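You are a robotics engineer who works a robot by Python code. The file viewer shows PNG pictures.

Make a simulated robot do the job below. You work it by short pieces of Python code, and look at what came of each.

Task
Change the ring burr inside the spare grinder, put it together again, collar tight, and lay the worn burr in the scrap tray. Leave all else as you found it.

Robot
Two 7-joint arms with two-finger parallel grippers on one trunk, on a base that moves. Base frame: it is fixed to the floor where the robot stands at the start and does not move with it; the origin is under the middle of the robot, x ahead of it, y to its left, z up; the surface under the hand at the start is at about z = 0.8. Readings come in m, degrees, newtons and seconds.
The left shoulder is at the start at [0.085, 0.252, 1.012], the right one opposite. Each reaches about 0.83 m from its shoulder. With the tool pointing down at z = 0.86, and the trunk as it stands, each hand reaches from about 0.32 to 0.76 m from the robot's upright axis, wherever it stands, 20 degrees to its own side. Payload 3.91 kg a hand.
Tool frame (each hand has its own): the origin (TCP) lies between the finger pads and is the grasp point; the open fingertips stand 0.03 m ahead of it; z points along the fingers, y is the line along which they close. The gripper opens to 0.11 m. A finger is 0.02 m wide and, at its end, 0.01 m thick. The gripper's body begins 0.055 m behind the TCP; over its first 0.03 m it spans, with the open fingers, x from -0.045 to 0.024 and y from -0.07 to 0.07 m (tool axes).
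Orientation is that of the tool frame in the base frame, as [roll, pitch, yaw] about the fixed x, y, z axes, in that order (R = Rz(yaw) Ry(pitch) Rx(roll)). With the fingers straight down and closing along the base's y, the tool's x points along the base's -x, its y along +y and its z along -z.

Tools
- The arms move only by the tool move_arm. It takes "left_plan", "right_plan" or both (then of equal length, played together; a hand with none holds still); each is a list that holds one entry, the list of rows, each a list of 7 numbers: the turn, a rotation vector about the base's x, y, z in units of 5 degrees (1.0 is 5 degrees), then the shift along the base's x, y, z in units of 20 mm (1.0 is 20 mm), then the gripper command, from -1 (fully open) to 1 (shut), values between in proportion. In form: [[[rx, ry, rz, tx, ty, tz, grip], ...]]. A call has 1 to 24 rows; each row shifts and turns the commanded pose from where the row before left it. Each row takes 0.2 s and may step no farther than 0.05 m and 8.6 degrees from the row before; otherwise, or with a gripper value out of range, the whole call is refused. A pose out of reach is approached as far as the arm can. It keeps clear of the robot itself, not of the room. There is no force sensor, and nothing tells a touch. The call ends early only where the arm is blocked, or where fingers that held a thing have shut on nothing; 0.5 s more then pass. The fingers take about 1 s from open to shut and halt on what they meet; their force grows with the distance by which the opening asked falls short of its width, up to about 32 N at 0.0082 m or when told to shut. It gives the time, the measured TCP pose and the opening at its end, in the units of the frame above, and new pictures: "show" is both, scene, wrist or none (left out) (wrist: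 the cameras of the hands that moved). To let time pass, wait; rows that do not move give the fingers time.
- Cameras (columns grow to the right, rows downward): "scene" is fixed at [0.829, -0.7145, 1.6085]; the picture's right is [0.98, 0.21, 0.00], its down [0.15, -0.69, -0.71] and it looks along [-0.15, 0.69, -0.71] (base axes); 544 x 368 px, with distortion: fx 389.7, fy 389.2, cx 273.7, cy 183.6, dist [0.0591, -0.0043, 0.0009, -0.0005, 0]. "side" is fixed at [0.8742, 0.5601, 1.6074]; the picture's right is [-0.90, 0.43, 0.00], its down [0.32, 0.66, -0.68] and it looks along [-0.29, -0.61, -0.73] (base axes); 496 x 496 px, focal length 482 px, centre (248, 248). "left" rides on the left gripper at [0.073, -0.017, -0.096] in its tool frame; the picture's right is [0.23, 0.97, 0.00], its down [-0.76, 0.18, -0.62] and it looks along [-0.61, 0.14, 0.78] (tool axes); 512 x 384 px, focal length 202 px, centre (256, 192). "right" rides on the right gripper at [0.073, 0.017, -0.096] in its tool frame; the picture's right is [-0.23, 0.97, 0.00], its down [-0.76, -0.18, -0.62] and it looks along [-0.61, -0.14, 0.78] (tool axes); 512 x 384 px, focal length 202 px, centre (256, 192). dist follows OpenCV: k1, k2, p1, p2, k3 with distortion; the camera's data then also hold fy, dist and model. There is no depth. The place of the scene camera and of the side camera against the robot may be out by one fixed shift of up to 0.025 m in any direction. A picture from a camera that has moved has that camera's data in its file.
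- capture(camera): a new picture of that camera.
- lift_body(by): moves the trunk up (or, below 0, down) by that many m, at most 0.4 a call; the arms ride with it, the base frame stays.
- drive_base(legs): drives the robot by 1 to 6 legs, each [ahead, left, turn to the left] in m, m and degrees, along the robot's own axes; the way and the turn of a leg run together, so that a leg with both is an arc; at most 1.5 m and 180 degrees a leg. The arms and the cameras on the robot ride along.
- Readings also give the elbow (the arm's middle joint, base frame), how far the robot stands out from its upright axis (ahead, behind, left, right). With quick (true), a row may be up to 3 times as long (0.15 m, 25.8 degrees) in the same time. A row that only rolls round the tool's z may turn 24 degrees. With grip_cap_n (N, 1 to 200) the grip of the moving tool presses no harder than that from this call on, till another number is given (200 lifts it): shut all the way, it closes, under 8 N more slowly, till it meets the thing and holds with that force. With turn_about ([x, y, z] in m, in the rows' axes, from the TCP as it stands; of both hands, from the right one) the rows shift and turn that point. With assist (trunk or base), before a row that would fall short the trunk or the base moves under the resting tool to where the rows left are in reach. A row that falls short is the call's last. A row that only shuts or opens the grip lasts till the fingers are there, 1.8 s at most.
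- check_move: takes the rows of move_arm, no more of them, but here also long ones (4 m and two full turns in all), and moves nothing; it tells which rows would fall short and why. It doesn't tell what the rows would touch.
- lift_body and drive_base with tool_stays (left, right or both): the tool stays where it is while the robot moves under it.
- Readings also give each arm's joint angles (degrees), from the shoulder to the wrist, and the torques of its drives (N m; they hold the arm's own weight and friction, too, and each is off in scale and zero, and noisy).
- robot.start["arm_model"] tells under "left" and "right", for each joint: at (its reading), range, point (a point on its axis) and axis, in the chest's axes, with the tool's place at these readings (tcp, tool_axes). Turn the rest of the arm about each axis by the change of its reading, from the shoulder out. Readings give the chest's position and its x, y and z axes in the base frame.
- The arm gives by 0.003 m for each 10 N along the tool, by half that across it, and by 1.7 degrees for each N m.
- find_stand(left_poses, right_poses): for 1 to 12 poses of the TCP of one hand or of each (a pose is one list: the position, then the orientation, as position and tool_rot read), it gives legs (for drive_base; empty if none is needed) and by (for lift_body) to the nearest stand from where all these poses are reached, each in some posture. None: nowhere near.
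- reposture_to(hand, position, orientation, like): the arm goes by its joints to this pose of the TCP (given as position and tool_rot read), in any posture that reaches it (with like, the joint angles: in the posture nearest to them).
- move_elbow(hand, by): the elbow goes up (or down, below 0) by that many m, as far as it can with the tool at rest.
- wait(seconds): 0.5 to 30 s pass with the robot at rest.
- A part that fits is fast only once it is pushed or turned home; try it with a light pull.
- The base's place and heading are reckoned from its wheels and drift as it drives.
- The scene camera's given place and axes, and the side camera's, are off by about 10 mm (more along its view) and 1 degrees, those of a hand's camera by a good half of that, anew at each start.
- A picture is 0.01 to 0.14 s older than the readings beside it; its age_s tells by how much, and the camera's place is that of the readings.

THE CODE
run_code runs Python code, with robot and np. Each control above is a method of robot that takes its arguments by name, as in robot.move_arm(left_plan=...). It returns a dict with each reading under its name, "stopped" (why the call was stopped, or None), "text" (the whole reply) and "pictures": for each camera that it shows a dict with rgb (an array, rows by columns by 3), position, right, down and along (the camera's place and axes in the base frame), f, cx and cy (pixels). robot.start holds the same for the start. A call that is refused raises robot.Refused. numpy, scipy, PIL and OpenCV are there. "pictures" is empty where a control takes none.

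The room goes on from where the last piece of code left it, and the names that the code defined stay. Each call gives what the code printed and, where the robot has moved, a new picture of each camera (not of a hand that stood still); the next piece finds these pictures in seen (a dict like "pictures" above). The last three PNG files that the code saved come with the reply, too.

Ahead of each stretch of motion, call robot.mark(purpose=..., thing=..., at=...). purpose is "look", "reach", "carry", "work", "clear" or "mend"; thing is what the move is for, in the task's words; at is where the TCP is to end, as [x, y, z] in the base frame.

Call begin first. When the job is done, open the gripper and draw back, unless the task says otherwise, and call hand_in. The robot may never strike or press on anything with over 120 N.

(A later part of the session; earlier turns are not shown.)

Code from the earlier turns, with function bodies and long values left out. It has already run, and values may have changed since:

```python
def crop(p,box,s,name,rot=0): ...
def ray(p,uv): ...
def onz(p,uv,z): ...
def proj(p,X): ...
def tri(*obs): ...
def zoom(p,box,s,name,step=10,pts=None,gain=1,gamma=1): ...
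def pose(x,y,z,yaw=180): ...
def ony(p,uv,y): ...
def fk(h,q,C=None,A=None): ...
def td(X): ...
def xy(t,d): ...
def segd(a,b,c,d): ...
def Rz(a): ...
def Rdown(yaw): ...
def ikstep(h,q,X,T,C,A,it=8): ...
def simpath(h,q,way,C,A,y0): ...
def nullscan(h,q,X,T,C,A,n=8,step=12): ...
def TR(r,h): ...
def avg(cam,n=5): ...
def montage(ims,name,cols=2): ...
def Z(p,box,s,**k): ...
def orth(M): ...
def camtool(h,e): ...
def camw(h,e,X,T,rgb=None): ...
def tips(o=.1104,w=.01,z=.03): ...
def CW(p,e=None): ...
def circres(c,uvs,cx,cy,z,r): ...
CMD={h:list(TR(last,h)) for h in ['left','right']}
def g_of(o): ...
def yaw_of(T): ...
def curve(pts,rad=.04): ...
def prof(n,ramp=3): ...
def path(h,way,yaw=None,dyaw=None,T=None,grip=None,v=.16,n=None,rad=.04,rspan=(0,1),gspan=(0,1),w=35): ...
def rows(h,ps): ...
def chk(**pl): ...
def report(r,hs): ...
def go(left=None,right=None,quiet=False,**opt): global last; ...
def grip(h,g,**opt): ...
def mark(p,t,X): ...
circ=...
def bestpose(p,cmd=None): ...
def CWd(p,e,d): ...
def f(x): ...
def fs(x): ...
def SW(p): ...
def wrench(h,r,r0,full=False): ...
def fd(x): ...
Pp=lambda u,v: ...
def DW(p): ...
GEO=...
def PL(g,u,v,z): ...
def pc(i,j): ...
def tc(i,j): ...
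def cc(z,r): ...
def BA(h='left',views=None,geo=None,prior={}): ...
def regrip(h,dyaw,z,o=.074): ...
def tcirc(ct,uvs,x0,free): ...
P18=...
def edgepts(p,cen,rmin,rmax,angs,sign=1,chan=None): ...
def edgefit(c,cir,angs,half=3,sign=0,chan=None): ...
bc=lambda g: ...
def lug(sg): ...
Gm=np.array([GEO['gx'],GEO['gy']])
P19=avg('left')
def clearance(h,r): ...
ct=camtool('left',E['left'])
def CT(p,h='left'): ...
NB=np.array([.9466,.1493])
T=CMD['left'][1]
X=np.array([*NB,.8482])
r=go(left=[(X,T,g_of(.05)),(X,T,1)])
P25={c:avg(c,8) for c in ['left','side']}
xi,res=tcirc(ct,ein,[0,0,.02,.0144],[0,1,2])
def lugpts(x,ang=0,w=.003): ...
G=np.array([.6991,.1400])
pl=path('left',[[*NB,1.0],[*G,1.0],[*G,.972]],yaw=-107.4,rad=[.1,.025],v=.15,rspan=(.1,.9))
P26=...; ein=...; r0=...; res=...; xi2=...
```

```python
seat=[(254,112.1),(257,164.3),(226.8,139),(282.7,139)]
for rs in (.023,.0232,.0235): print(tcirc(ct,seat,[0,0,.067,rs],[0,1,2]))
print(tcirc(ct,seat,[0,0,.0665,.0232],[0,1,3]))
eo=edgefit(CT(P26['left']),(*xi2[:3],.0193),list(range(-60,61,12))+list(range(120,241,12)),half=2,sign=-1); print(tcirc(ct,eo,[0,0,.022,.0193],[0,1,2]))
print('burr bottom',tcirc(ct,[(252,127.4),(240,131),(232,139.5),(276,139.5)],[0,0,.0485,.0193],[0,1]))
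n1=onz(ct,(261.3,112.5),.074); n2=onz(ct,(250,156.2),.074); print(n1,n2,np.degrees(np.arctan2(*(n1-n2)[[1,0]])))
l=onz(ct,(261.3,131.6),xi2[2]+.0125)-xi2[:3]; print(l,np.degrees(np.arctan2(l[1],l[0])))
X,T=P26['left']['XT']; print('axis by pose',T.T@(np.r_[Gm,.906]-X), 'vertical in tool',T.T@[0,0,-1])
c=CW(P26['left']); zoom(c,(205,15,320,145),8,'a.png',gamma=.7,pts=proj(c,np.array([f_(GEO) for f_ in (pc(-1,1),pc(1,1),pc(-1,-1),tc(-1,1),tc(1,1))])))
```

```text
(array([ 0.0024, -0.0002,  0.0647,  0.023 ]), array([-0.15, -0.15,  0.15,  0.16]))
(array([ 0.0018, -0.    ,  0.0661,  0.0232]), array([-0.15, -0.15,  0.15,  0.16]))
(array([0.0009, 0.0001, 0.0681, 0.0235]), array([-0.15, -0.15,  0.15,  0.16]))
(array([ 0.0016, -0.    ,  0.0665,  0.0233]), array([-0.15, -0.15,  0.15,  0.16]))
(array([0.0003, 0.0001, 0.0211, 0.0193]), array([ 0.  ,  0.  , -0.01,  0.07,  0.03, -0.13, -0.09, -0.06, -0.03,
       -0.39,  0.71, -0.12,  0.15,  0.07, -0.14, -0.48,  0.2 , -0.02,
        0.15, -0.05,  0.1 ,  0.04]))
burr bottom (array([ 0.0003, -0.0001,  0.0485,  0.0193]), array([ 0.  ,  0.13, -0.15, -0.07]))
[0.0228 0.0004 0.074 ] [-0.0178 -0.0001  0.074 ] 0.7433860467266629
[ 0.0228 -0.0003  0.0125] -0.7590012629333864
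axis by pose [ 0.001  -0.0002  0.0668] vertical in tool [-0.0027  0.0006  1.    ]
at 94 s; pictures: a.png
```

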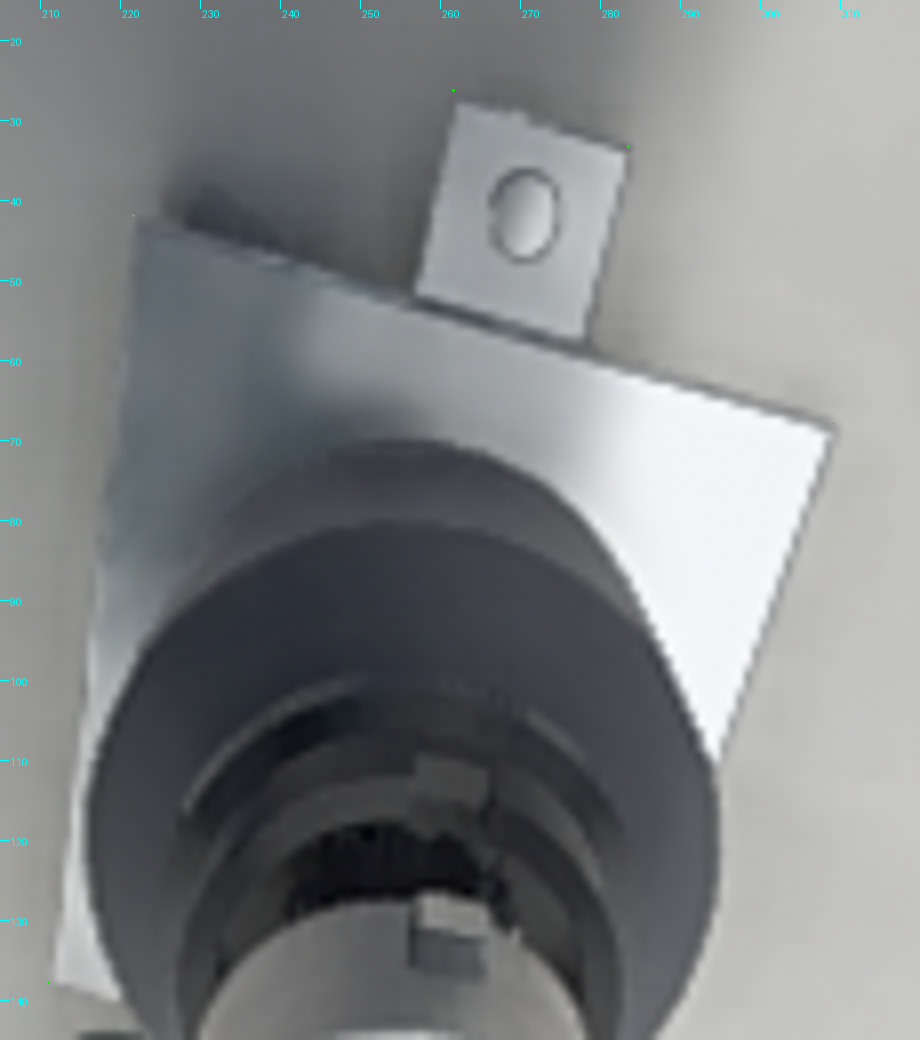

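```python
GI=G+[.0004,.0010]
r0=go(left=path('left',[[*GI,.9555]],yaw=-108.2,n=4))
P27={c:avg(c,8) for c in ['left']}; bestpose(P27['left'],CMD['left'])
c=CT(P27['left'])
sh=edgefit(CT(P26['left']),(.0015,0,.102,.0395),range(-100,80,10),half=3); shx=tcirc(ct,sh,[.0015,0,.102,.0395],[2,3]); print(shx)
sh2=edgefit(c,(0,0,shx[0][2]-.0165,shx[0][3]),range(-90,75,10),half=3); print(tcirc(ct,sh2,[0,0,shx[0][2]-.0165,shx[0][3]],[0,1]),tcirc(ct,sh2,[0,0,shx[0][2]-.0165,shx[0][3]],[0,1,2]))
montage([Z(c,(200,80,310,200),9,gamma=.55,pts=np.vstack([proj(c,circ(0.0002,0,.05,.0232)),sh2])),Z(c,(200,80,310,200),9,gamma=.55)],'a.png')
```

```text
left t 95.7 pos [0.6998 0.1409 0.957 ] d(mm) [ 0.3 -0.1  1.5] yaw -107.9 drot [0.1 0.2 0.3] open 0.0377
   q [124.9  17.4 -99.4 120.2  94.7 -79.9  10.8] tau [13.46 -0.18  6.59 -0.69  0.02  0.    0.  ] elbow [0.8146 0.42   1.1986] chest [0.3991 0.2106 1.1587]
pose 3 [[0.3, 0.1, 0.8], [-0.3, -0.3, -0.0], [0.0, 0.2, -0.7]]
(array([0.0015, 0.    , 0.1032, 0.039 ]), array([-0.22, -0.08, -0.38, -0.41,  0.64, -0.22, -0.25, -0.34, -0.43,
       -0.05,  0.04,  0.05,  1.26,  0.07,  0.03,  0.25,  0.03]))
(array([-0.0007, -0.0009,  0.0867,  0.039 ]), array([ 0.05,  0.15, -0.22,  1.12, -0.34, -0.2 , -0.21, -0.16, -0.19,
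       -0.34, -0.27, -0.25,  1.75,  0.01, -0.26, -0.24,  0.03])) (array([-0.0006, -0.0009,  0.0859,  0.039 ]), array([-0.09,  0.05, -0.29,  1.09, -0.34, -0.18, -0.18, -0.11, -0.15,
       -0.29, -0.24, -0.23,  1.74, -0.02, -0.33, -0.34, -0.1 ]))
at 96 s; pictures: scene, left, side, a.png
```

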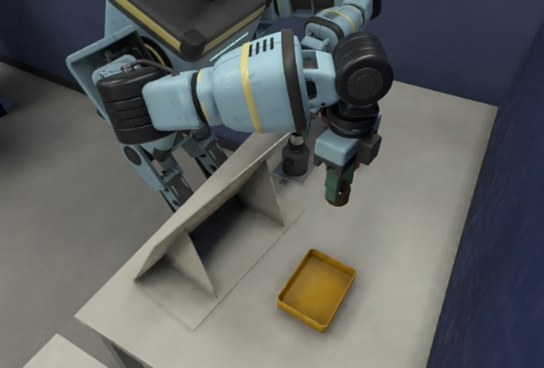

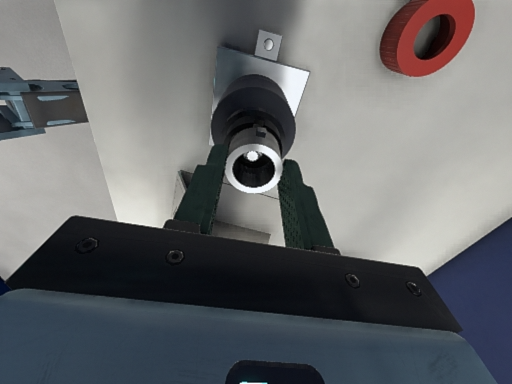

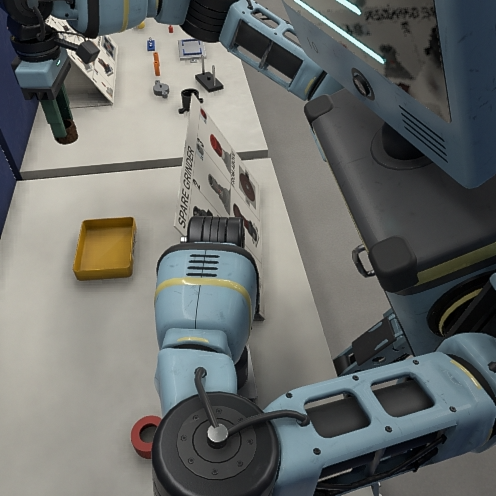

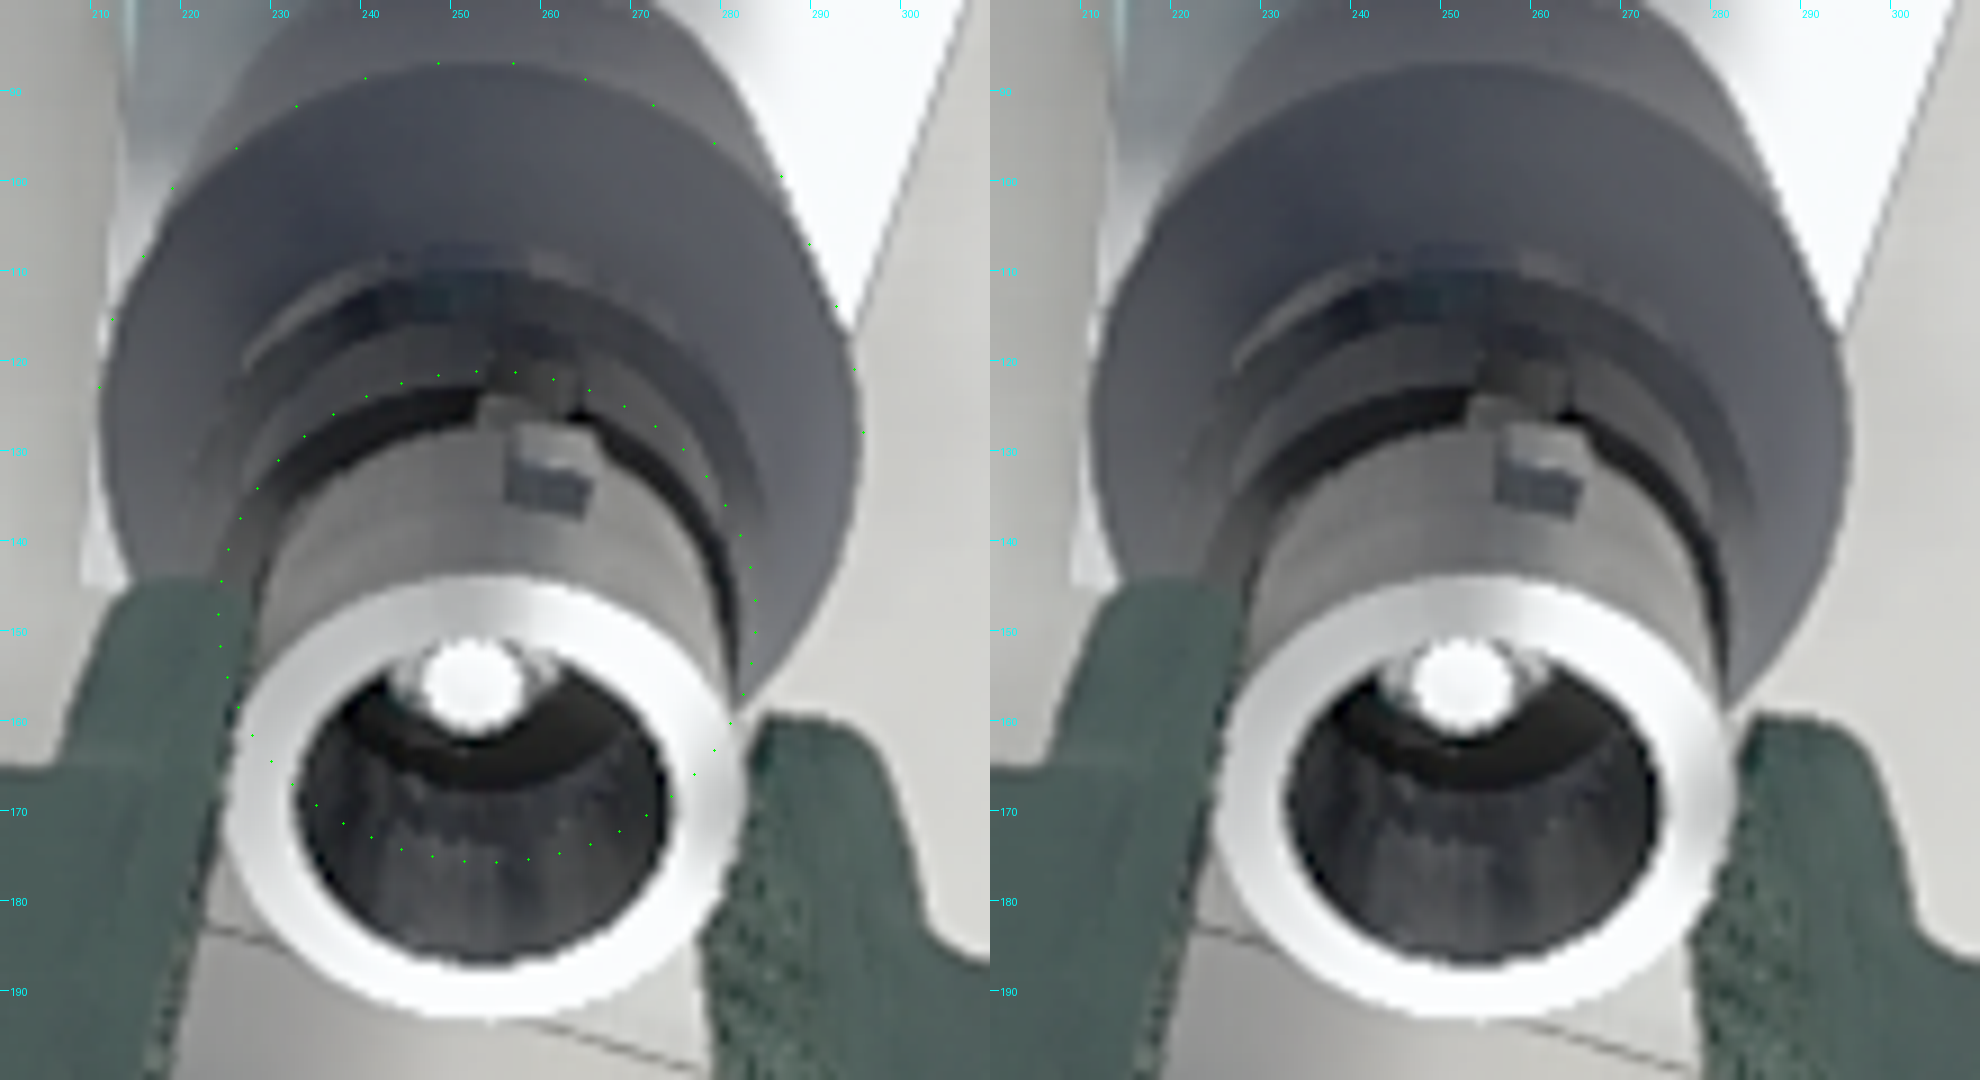

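```python
c=CT(P27['left'])
se=edgefit(c,(-.0008,-.001,.05,.0232),list(range(-75,-12,8))+list(range(16,70,8)),half=2,sign=1); sx=tcirc(ct,se,[0,0,.05,.0232],[0,1]); print(sx)
for uv in [(253.3,123.3),(263.5,125.8),(252.8,126.5)]:
    a=onz(ct,uv,.05)-sx[0][:3]; print(a,np.degrees(np.arctan2(a[1],a[0])))
bx_=np.array([.0002,0,.0215])
for uv,dz in [((256.7,131),.0125),((265.7,133),.0125),((256.1,135.7),.0125),((264.8,137.6),.0125)]:
    a=onz(ct,uv,bx_[2]+dz)-bx_; print(a,np.degrees(np.arctan2(a[1],a[0])))
zoom(c,(240,105,280,145),25,'a.png',gamma=.5,step=2)
```

```text
(array([-0.0011, -0.001 ,  0.05  ,  0.0232]), array([ 0.13,  0.01, -0.03, -0.08,  0.06,  0.  , -0.16, -0.04,  0.05,
        0.12,  0.08,  0.14, -0.29,  0.04, -0.02]))
[ 0.0224 -0.0045  0.    ] -11.33786856593125
[0.0223 0.003  0.    ] 7.76411129518675
[ 0.02   -0.0043  0.    ] -12.179270698104233
[ 0.0223 -0.0033  0.0125] -8.351274248532992
[0.0223 0.0028 0.0125] 7.0510025601712965
[ 0.0191 -0.0029  0.0125] -8.688987559595903
[0.0191 0.003  0.0125] 8.903783199829691
at 96 s; pictures: a.png
```

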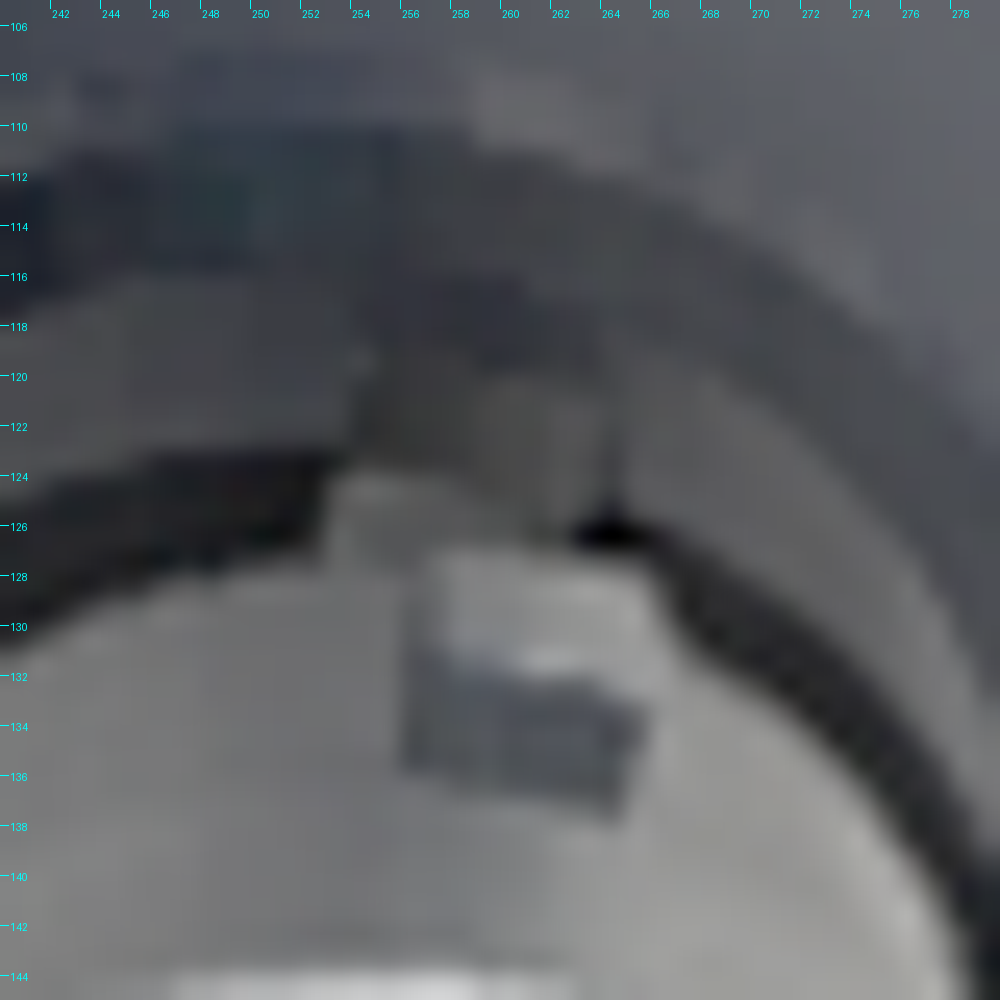

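```python
GI=GI+[-.0010,-.0006]; T=Rdown(-108.0)
r=go(left=[(np.array([*GI,z]),T,1) for z in (.955,.9542,.9528,.951,.949,.9475)]); print(wrench('left',r,r0))
P28={c:avg(c,6) for c in ['left']}; bestpose(P28['left'],CMD['left']); c=CT(P28['left'])
def body(p,zguess):
    c=CT(p); e=edgefit(c,(0,0,zguess,.039),range(-85,70,6),half=4); x,res=tcirc(ct,e,[0,0,zguess,.039],[0,1,2]); e=[a for a,b in zip(e,res) if abs(b)<.6]; return tcirc(ct,e,x,[0,1,2])[0]
print(body(P27['left'],.086),body(P28['left'],.078))
eo=edgefit(c,(0,0,.0215,.0193),list(range(-60,61,12))+list(range(120,241,12)),half=3,sign=-1); print(tcirc(ct,eo,[0,0,.022,.0193],[0,1,2]))
montage([Z(P['left'],(200,80,310,200),8,gamma=.55) for P in (P27,P28)],'a.png')
```

```text
left t 97.2 pos [0.699  0.1393 0.949 ] d(mm) [ 0.5 -1.1  1.5] yaw -107.9 drot [0.2 0.2 0.1] open 0.0377
   q [ 124.1   17.  -100.   120.    93.5  -79.5   11.1] tau [13.9   0.21  5.84 -0.84  0.05  0.    0.06] elbow [0.8205 0.4164 1.196 ] chest [0.3991 0.2105 1.1587]
[-0.69 -0.6   1.11  0.08 -0.12 -0.06]
pose 3 [[0.0, -0.7, 0.4], [0.5, 0.2, 0.7], [-0.5, 0.4, -1.1]]
[-0.0009 -0.0008  0.0869  0.039 ] [ 0.0004 -0.0008  0.0795  0.039 ]
(array([0.0005, 0.0001, 0.021 , 0.0193]), array([ 0.07, -0.  ,  0.13,  0.07, -0.1 , -0.16, -0.2 , -0.04,  0.04,
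        0.23,  0.05, -0.09,  0.1 ,  0.17, -0.15, -0.22,  0.21, -0.25,
        0.04,  0.06,  0.07, -0.03]))
at 97 s; pictures: scene, left, side, a.png
```

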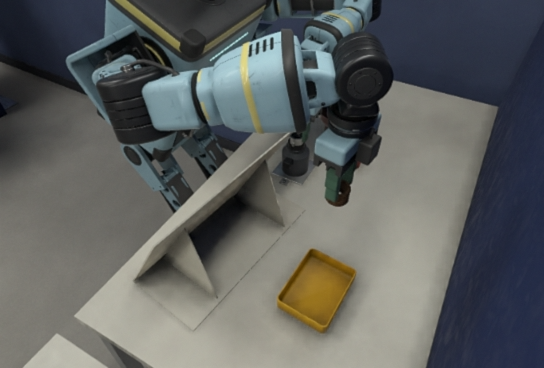

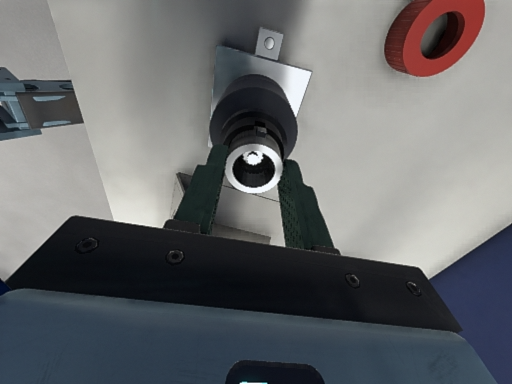

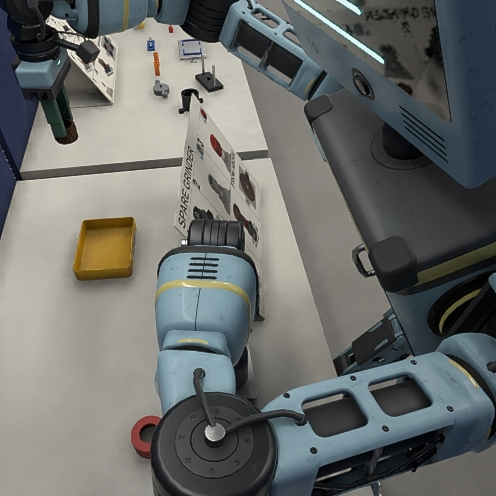

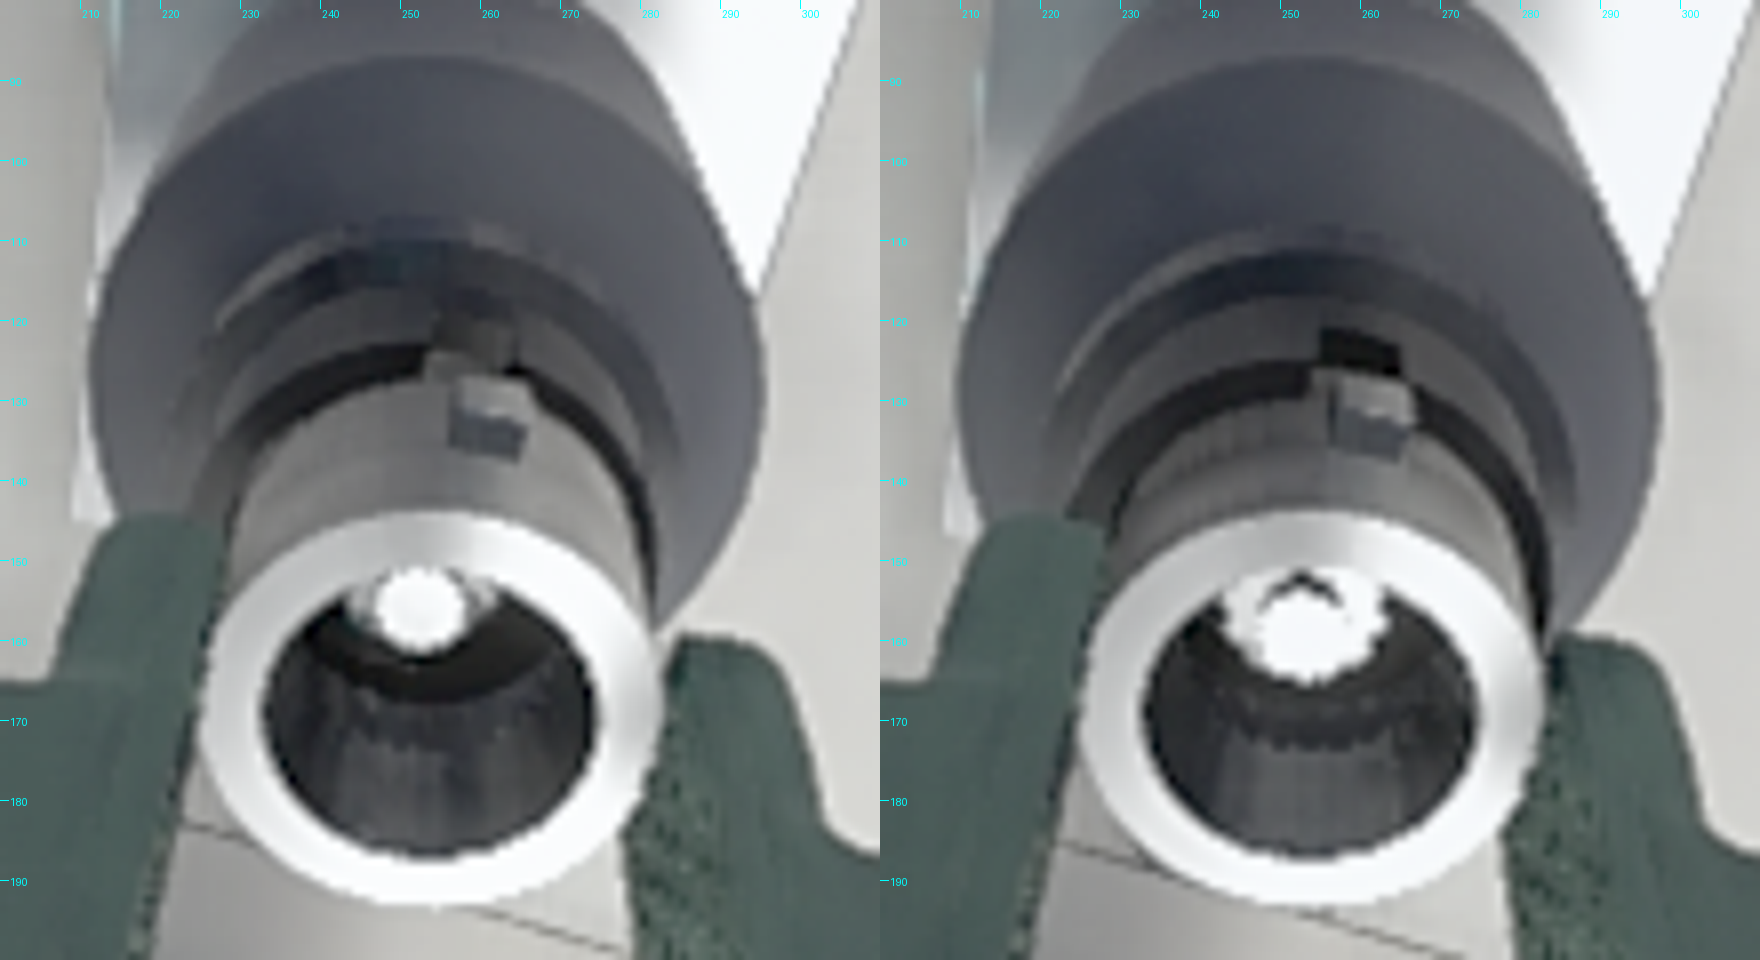

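```python
GI=GI+[-.0005,.00015]
mark('work','new ring burr',[*GI,.937])
r=go(left=[(np.array([*GI,z]),T,1) for z in (.9468,.9455,.9438,.942,.940,.9383,.937)]); print(wrench('left',r,r0))
P29={c:avg(c,6) for c in ['left','scene']}; bestpose(P29['left']); c=CT(P29['left'])
print(body(P29['left'],.071))
eo=edgefit(c,(0,0,.0215,.0193),list(range(-60,61,12))+list(range(120,241,12)),half=3,sign=-1); print(tcirc(ct,eo,[0,0,.022,.0193],[0,1,2])[0])
montage([Z(P29['left'],(200,80,310,200),8,gamma=.55),Z(P29['scene'],(280,130,315,165),14,gamma=.6),Z(P18['scene'],(280,130,315,165),14,gamma=.6)],'a.png')
```

```text
left t 98.9 pos [0.6978 0.1392 0.941 ] d(mm) [-0.2 -1.4  4. ] yaw -107.8 drot [ 0.1 -0.1  0.2] open 0.0377
   q [ 123.2   16.8 -100.9  120.3   91.9  -79.    11.8] tau [11.33  0.53  5.17  0.13  0.4   0.37 -0.06] elbow [0.825  0.4159 1.1877] chest [0.3991 0.2107 1.1588]
[ 0.9  -1.86  5.01  0.45 -0.34  0.05]
pose 2 [[-0.1, 0.3, 1.1], [0.1, -0.3, -1.1]]
[0.0002 0.0005 0.0705 0.039 ]
[0.0004 0.0001 0.0211 0.0193]
at 99 s; pictures: scene, left, side, a.png
```

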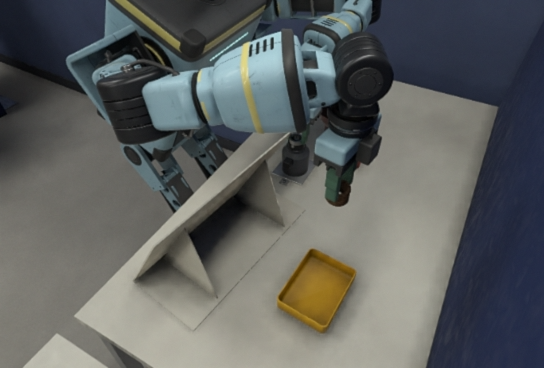

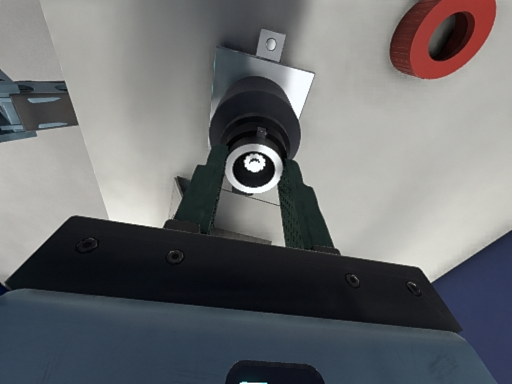

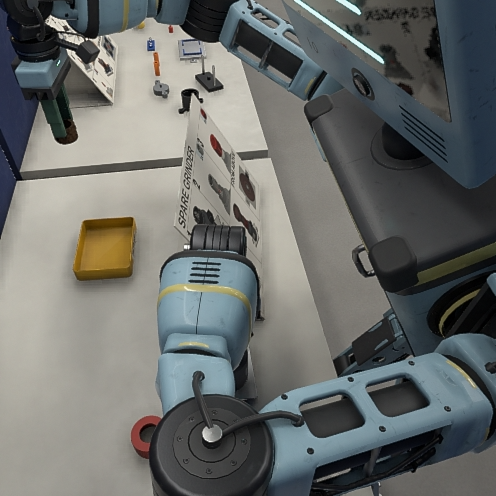

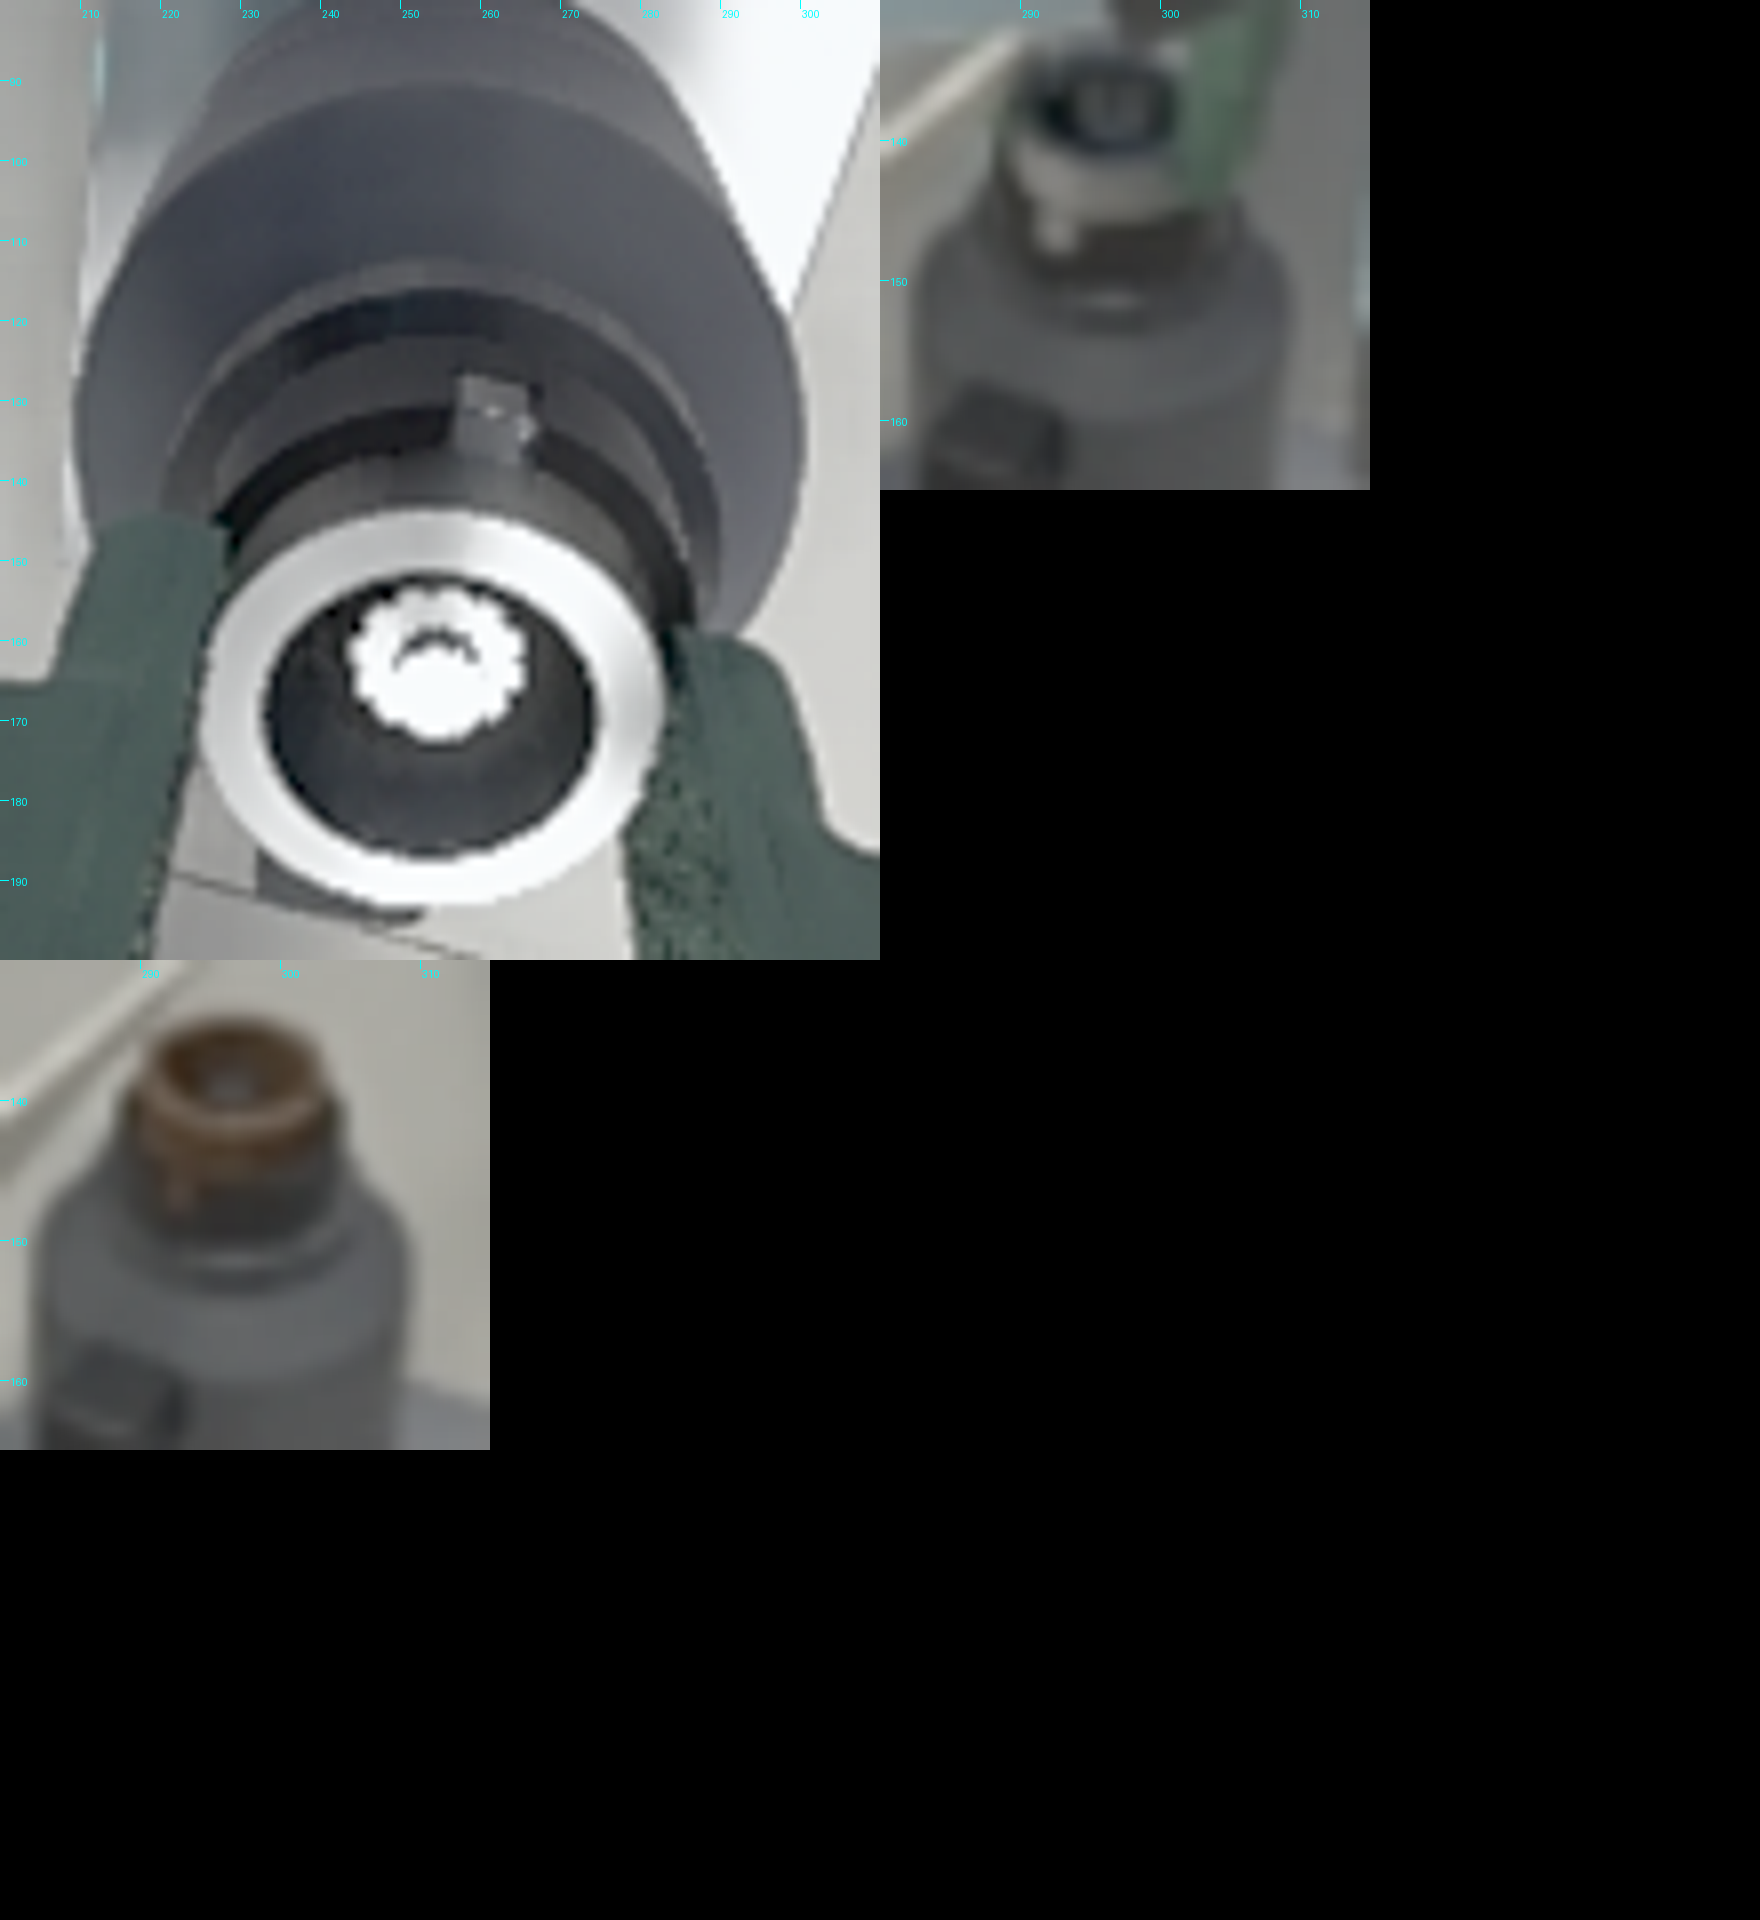

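```python
r=go(left=[(np.array([*GI,z]),T,1) for z in (.9355,.934)]); print(wrench('left',r,r0))
P30={c:avg(c,6) for c in ['left']}; bestpose(P30['left']); c=CT(P30['left'])
print(body(P30['left'],.071))
eo=edgefit(c,(0,0,.0215,.0193),list(range(-60,61,12))+list(range(120,241,12)),half=3,sign=-1); print(tcirc(ct,eo,[0,0,.022,.0193],[0,1,2])[0])
# collar's place from the pictures so far
cw=CW(P19); e=edgefit(CT(P19),(-.002,-.001,0,.0153),range(0,360,15),half=5,sign=1); x,res=tcirc(ct,e,[0,0,0,.0153],[0,1,2]); print('collar at release',x,res,P19['XT'][0]+P19['XT'][1]@x[:3])
for P in (P26,P28):
    cw=CW(P['left']); e=edgefit(cw,(.859,.198,.832,.0153),range(0,360,15),half=4,sign=1,chan=[1,-.5,-.5]); x,res=tcirc(cw,e,[.859,.198,.832,.0153],[0,1]); print(x,res)
montage([Z(P['left'],(200,80,310,200),8,gamma=.55) for P in (P29,P30)],'a.png')
```

```text
left t 99.7 pos [0.6978 0.1392 0.941 ] d(mm) [-0.2 -1.4  7. ] yaw -107.8 drot [ 0.1 -0.1  0.2] open 0.0377
   q [ 123.1   16.8 -100.9  120.2   91.9  -79.    11.8] tau [10.51 -0.16  3.99  0.51  0.37  0.34  0.05] elbow [0.825  0.4159 1.1877] chest [0.3989 0.211  1.1588]
[ 2.17 -1.67  8.74  0.41 -0.05 -0.05]
pose 2 [[-0.1, 0.3, 1.1], [0.1, -0.3, -1.1]]
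[0.0001 0.0005 0.0707 0.039 ]
[0.0004 0.0001 0.0212 0.0193]
collar at release [-0.0014 -0.0007 -0.002   0.0153] [-0.23 -0.18  0.1  -0.07  0.01 -0.02  0.16 -0.   -0.13 -0.03  0.17  0.02
  0.05 -0.13  0.03 -0.08 -0.08  0.01 -0.    0.11 -0.02 -0.08  0.18  0.21] [0.859  0.1991 0.8336]
[0.8589 0.1964 0.832  0.0153] [0.37 0.34 0.22 0.29 0.27 0.21 0.08 0.09 0.21 0.08 0.24 0.25 0.31 0.24
 0.32 0.28 0.26 0.23 0.22 0.2  0.31 0.18 0.13 0.17]
[0.858  0.1974 0.832  0.0153] [0.31 0.35 0.32 0.27 0.33 0.27 0.22 0.11 0.21 0.25 0.4  0.26 0.41 0.39
 0.42 0.28 0.19 0.34 0.32 0.23 0.21 0.3  0.29 0.41]
at 100 s; pictures: scene, side, a.png
```

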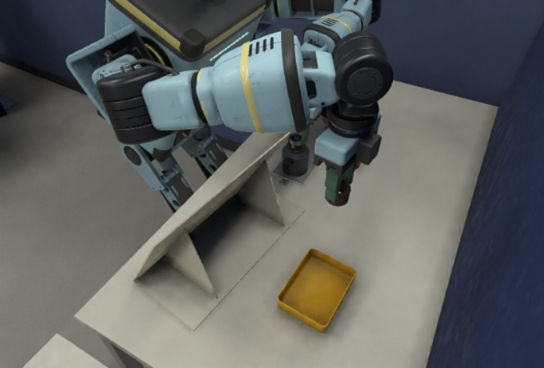

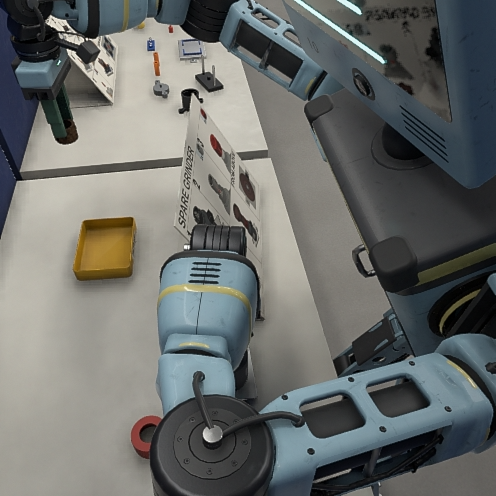

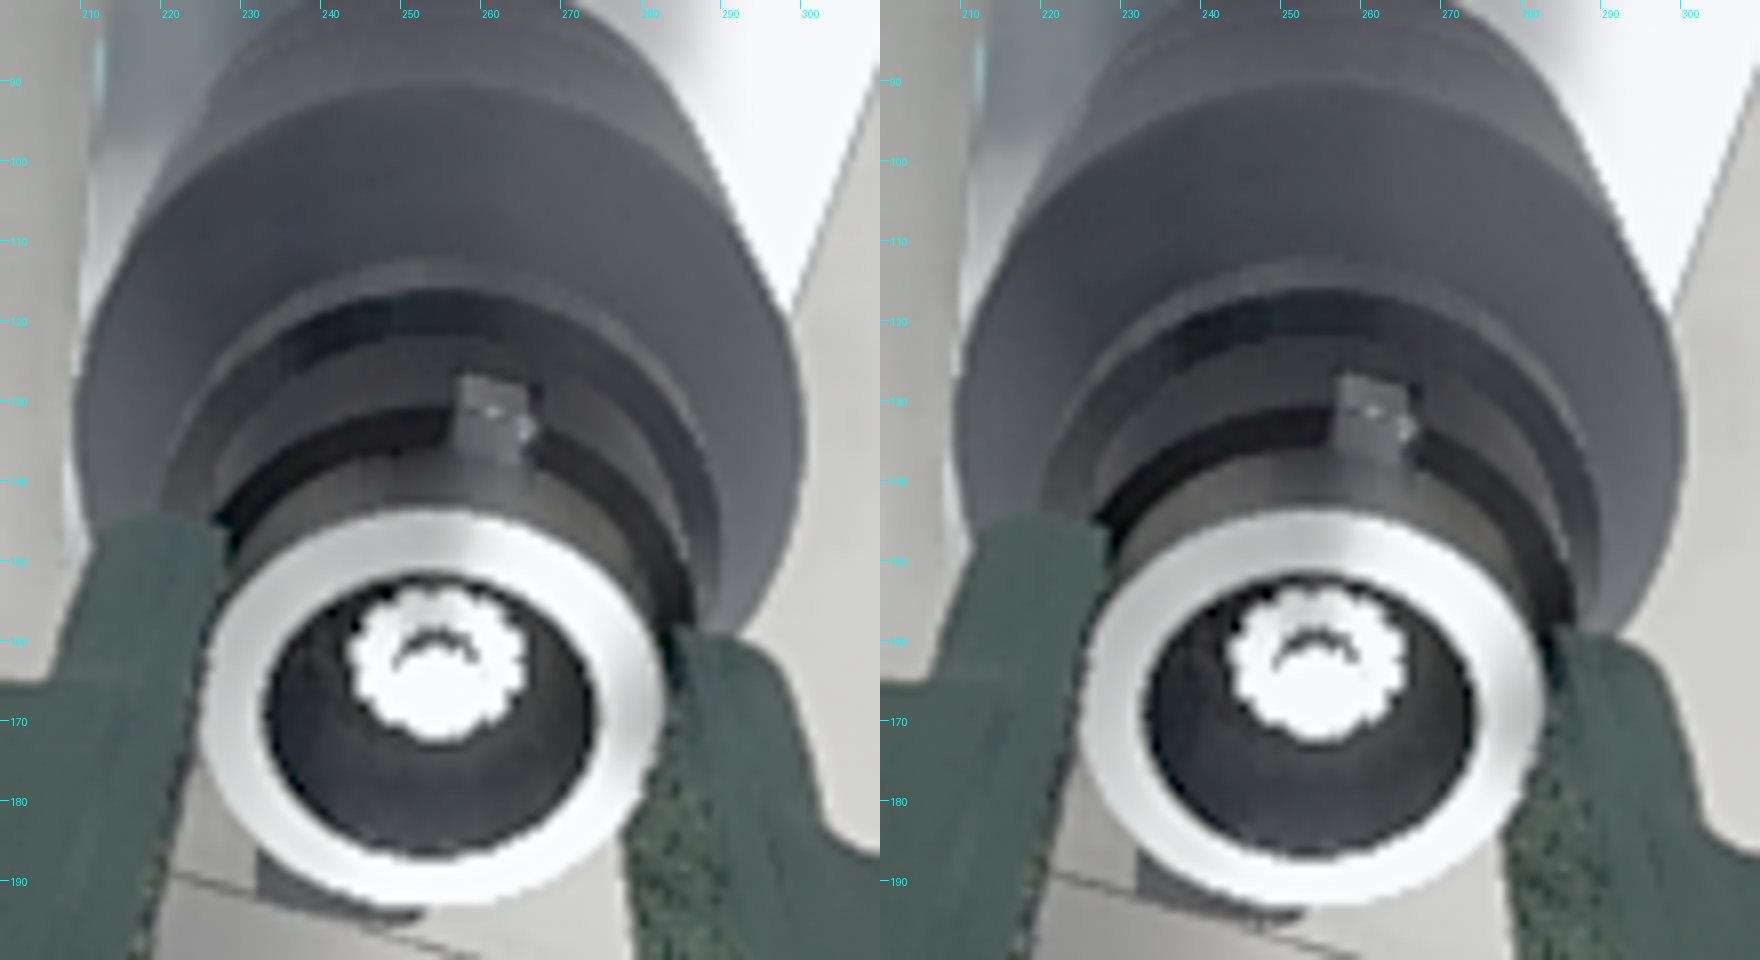

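```python
mark('clear','new ring burr',[*GI,.98])
X=np.array([*GI,.9402])
go(left=[(X,T,1),(X,T,g_of(.078))])
P31=avg('left')
CP=np.array([.8597,.1992])
pl=path('left',[[*GI,.99],[*CP,.99],[*CP,.878]],dyaw=153,T=Rdown(45),rad=[.025,.07],w=42,rspan=(.03,.97))
if 'every row' in chk(left=pl):
    mark('reach','collar',[*CP,.833])
    r0=go(left=pl)
    P32={c:avg(c,6) for c in ['left','side','scene']}; bestpose(P32['left'],CMD['left'])
    e=edgefit(CT(P32['left']),(0,0,.046,.0153),range(0,360,15),half=5,sign=1); x,res=tcirc(ct,e,[0,0,.045,.0153],[0,1,2]); print(x,res)
    montage([Z(P32['left'],(200,90,310,200),6,gamma=.7,pts=e),Z(P32['side'],(200,320,250,370),13,gamma=.6),Z(P18['side'],(200,320,250,370),13,gamma=.6)],'a.png',3)
```

```text
left t 100.5 pos [0.6983 0.1406 0.943 ] d(mm) [0.3 0.  2.8] yaw -108.0 drot [ 0.  -0.2 -0. ] open 0.0776
   q [ 123.4   16.9 -100.5  120.4   92.3  -79.3   11.8] tau [13.48  0.87  6.52 -0.39  0.16 -0.05 -0.02] elbow [0.8203 0.4171 1.1882] chest [0.3991 0.2104 1.1587]
check: every row is in reach
left t 105.6 pos [0.8599 0.1977 0.8774] d(mm) [ 0.2 -1.5 -0.6] yaw 45.4 drot [0.2 0.1 0.4] open 0.0776
   q [ 121.2   28.5 -112.1  101.    91.6  -70.3  133.6] tau [15.96  0.92  6.56  0.08 -0.04  0.05  0.04] elbow [0.8197 0.4874 1.1709] chest [0.398  0.2117 1.1599]
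pose 3 [[0.0, -1.2, -0.3], [0.1, 1.0, 0.0], [-0.2, 0.3, 0.3]]
[ 0.0006 -0.0004  0.0483  0.0153] [-0.03 -0.1  -0.42 -0.34 -0.79  0.97 -0.99  1.6   1.76 -2.81  1.57  1.69
 -2.94  1.23 -2.86  1.12  0.8   0.22 -0.1   0.18 -0.02  0.01  0.22  0.11]
at 106 s; pictures: scene, left, side, a.png
```

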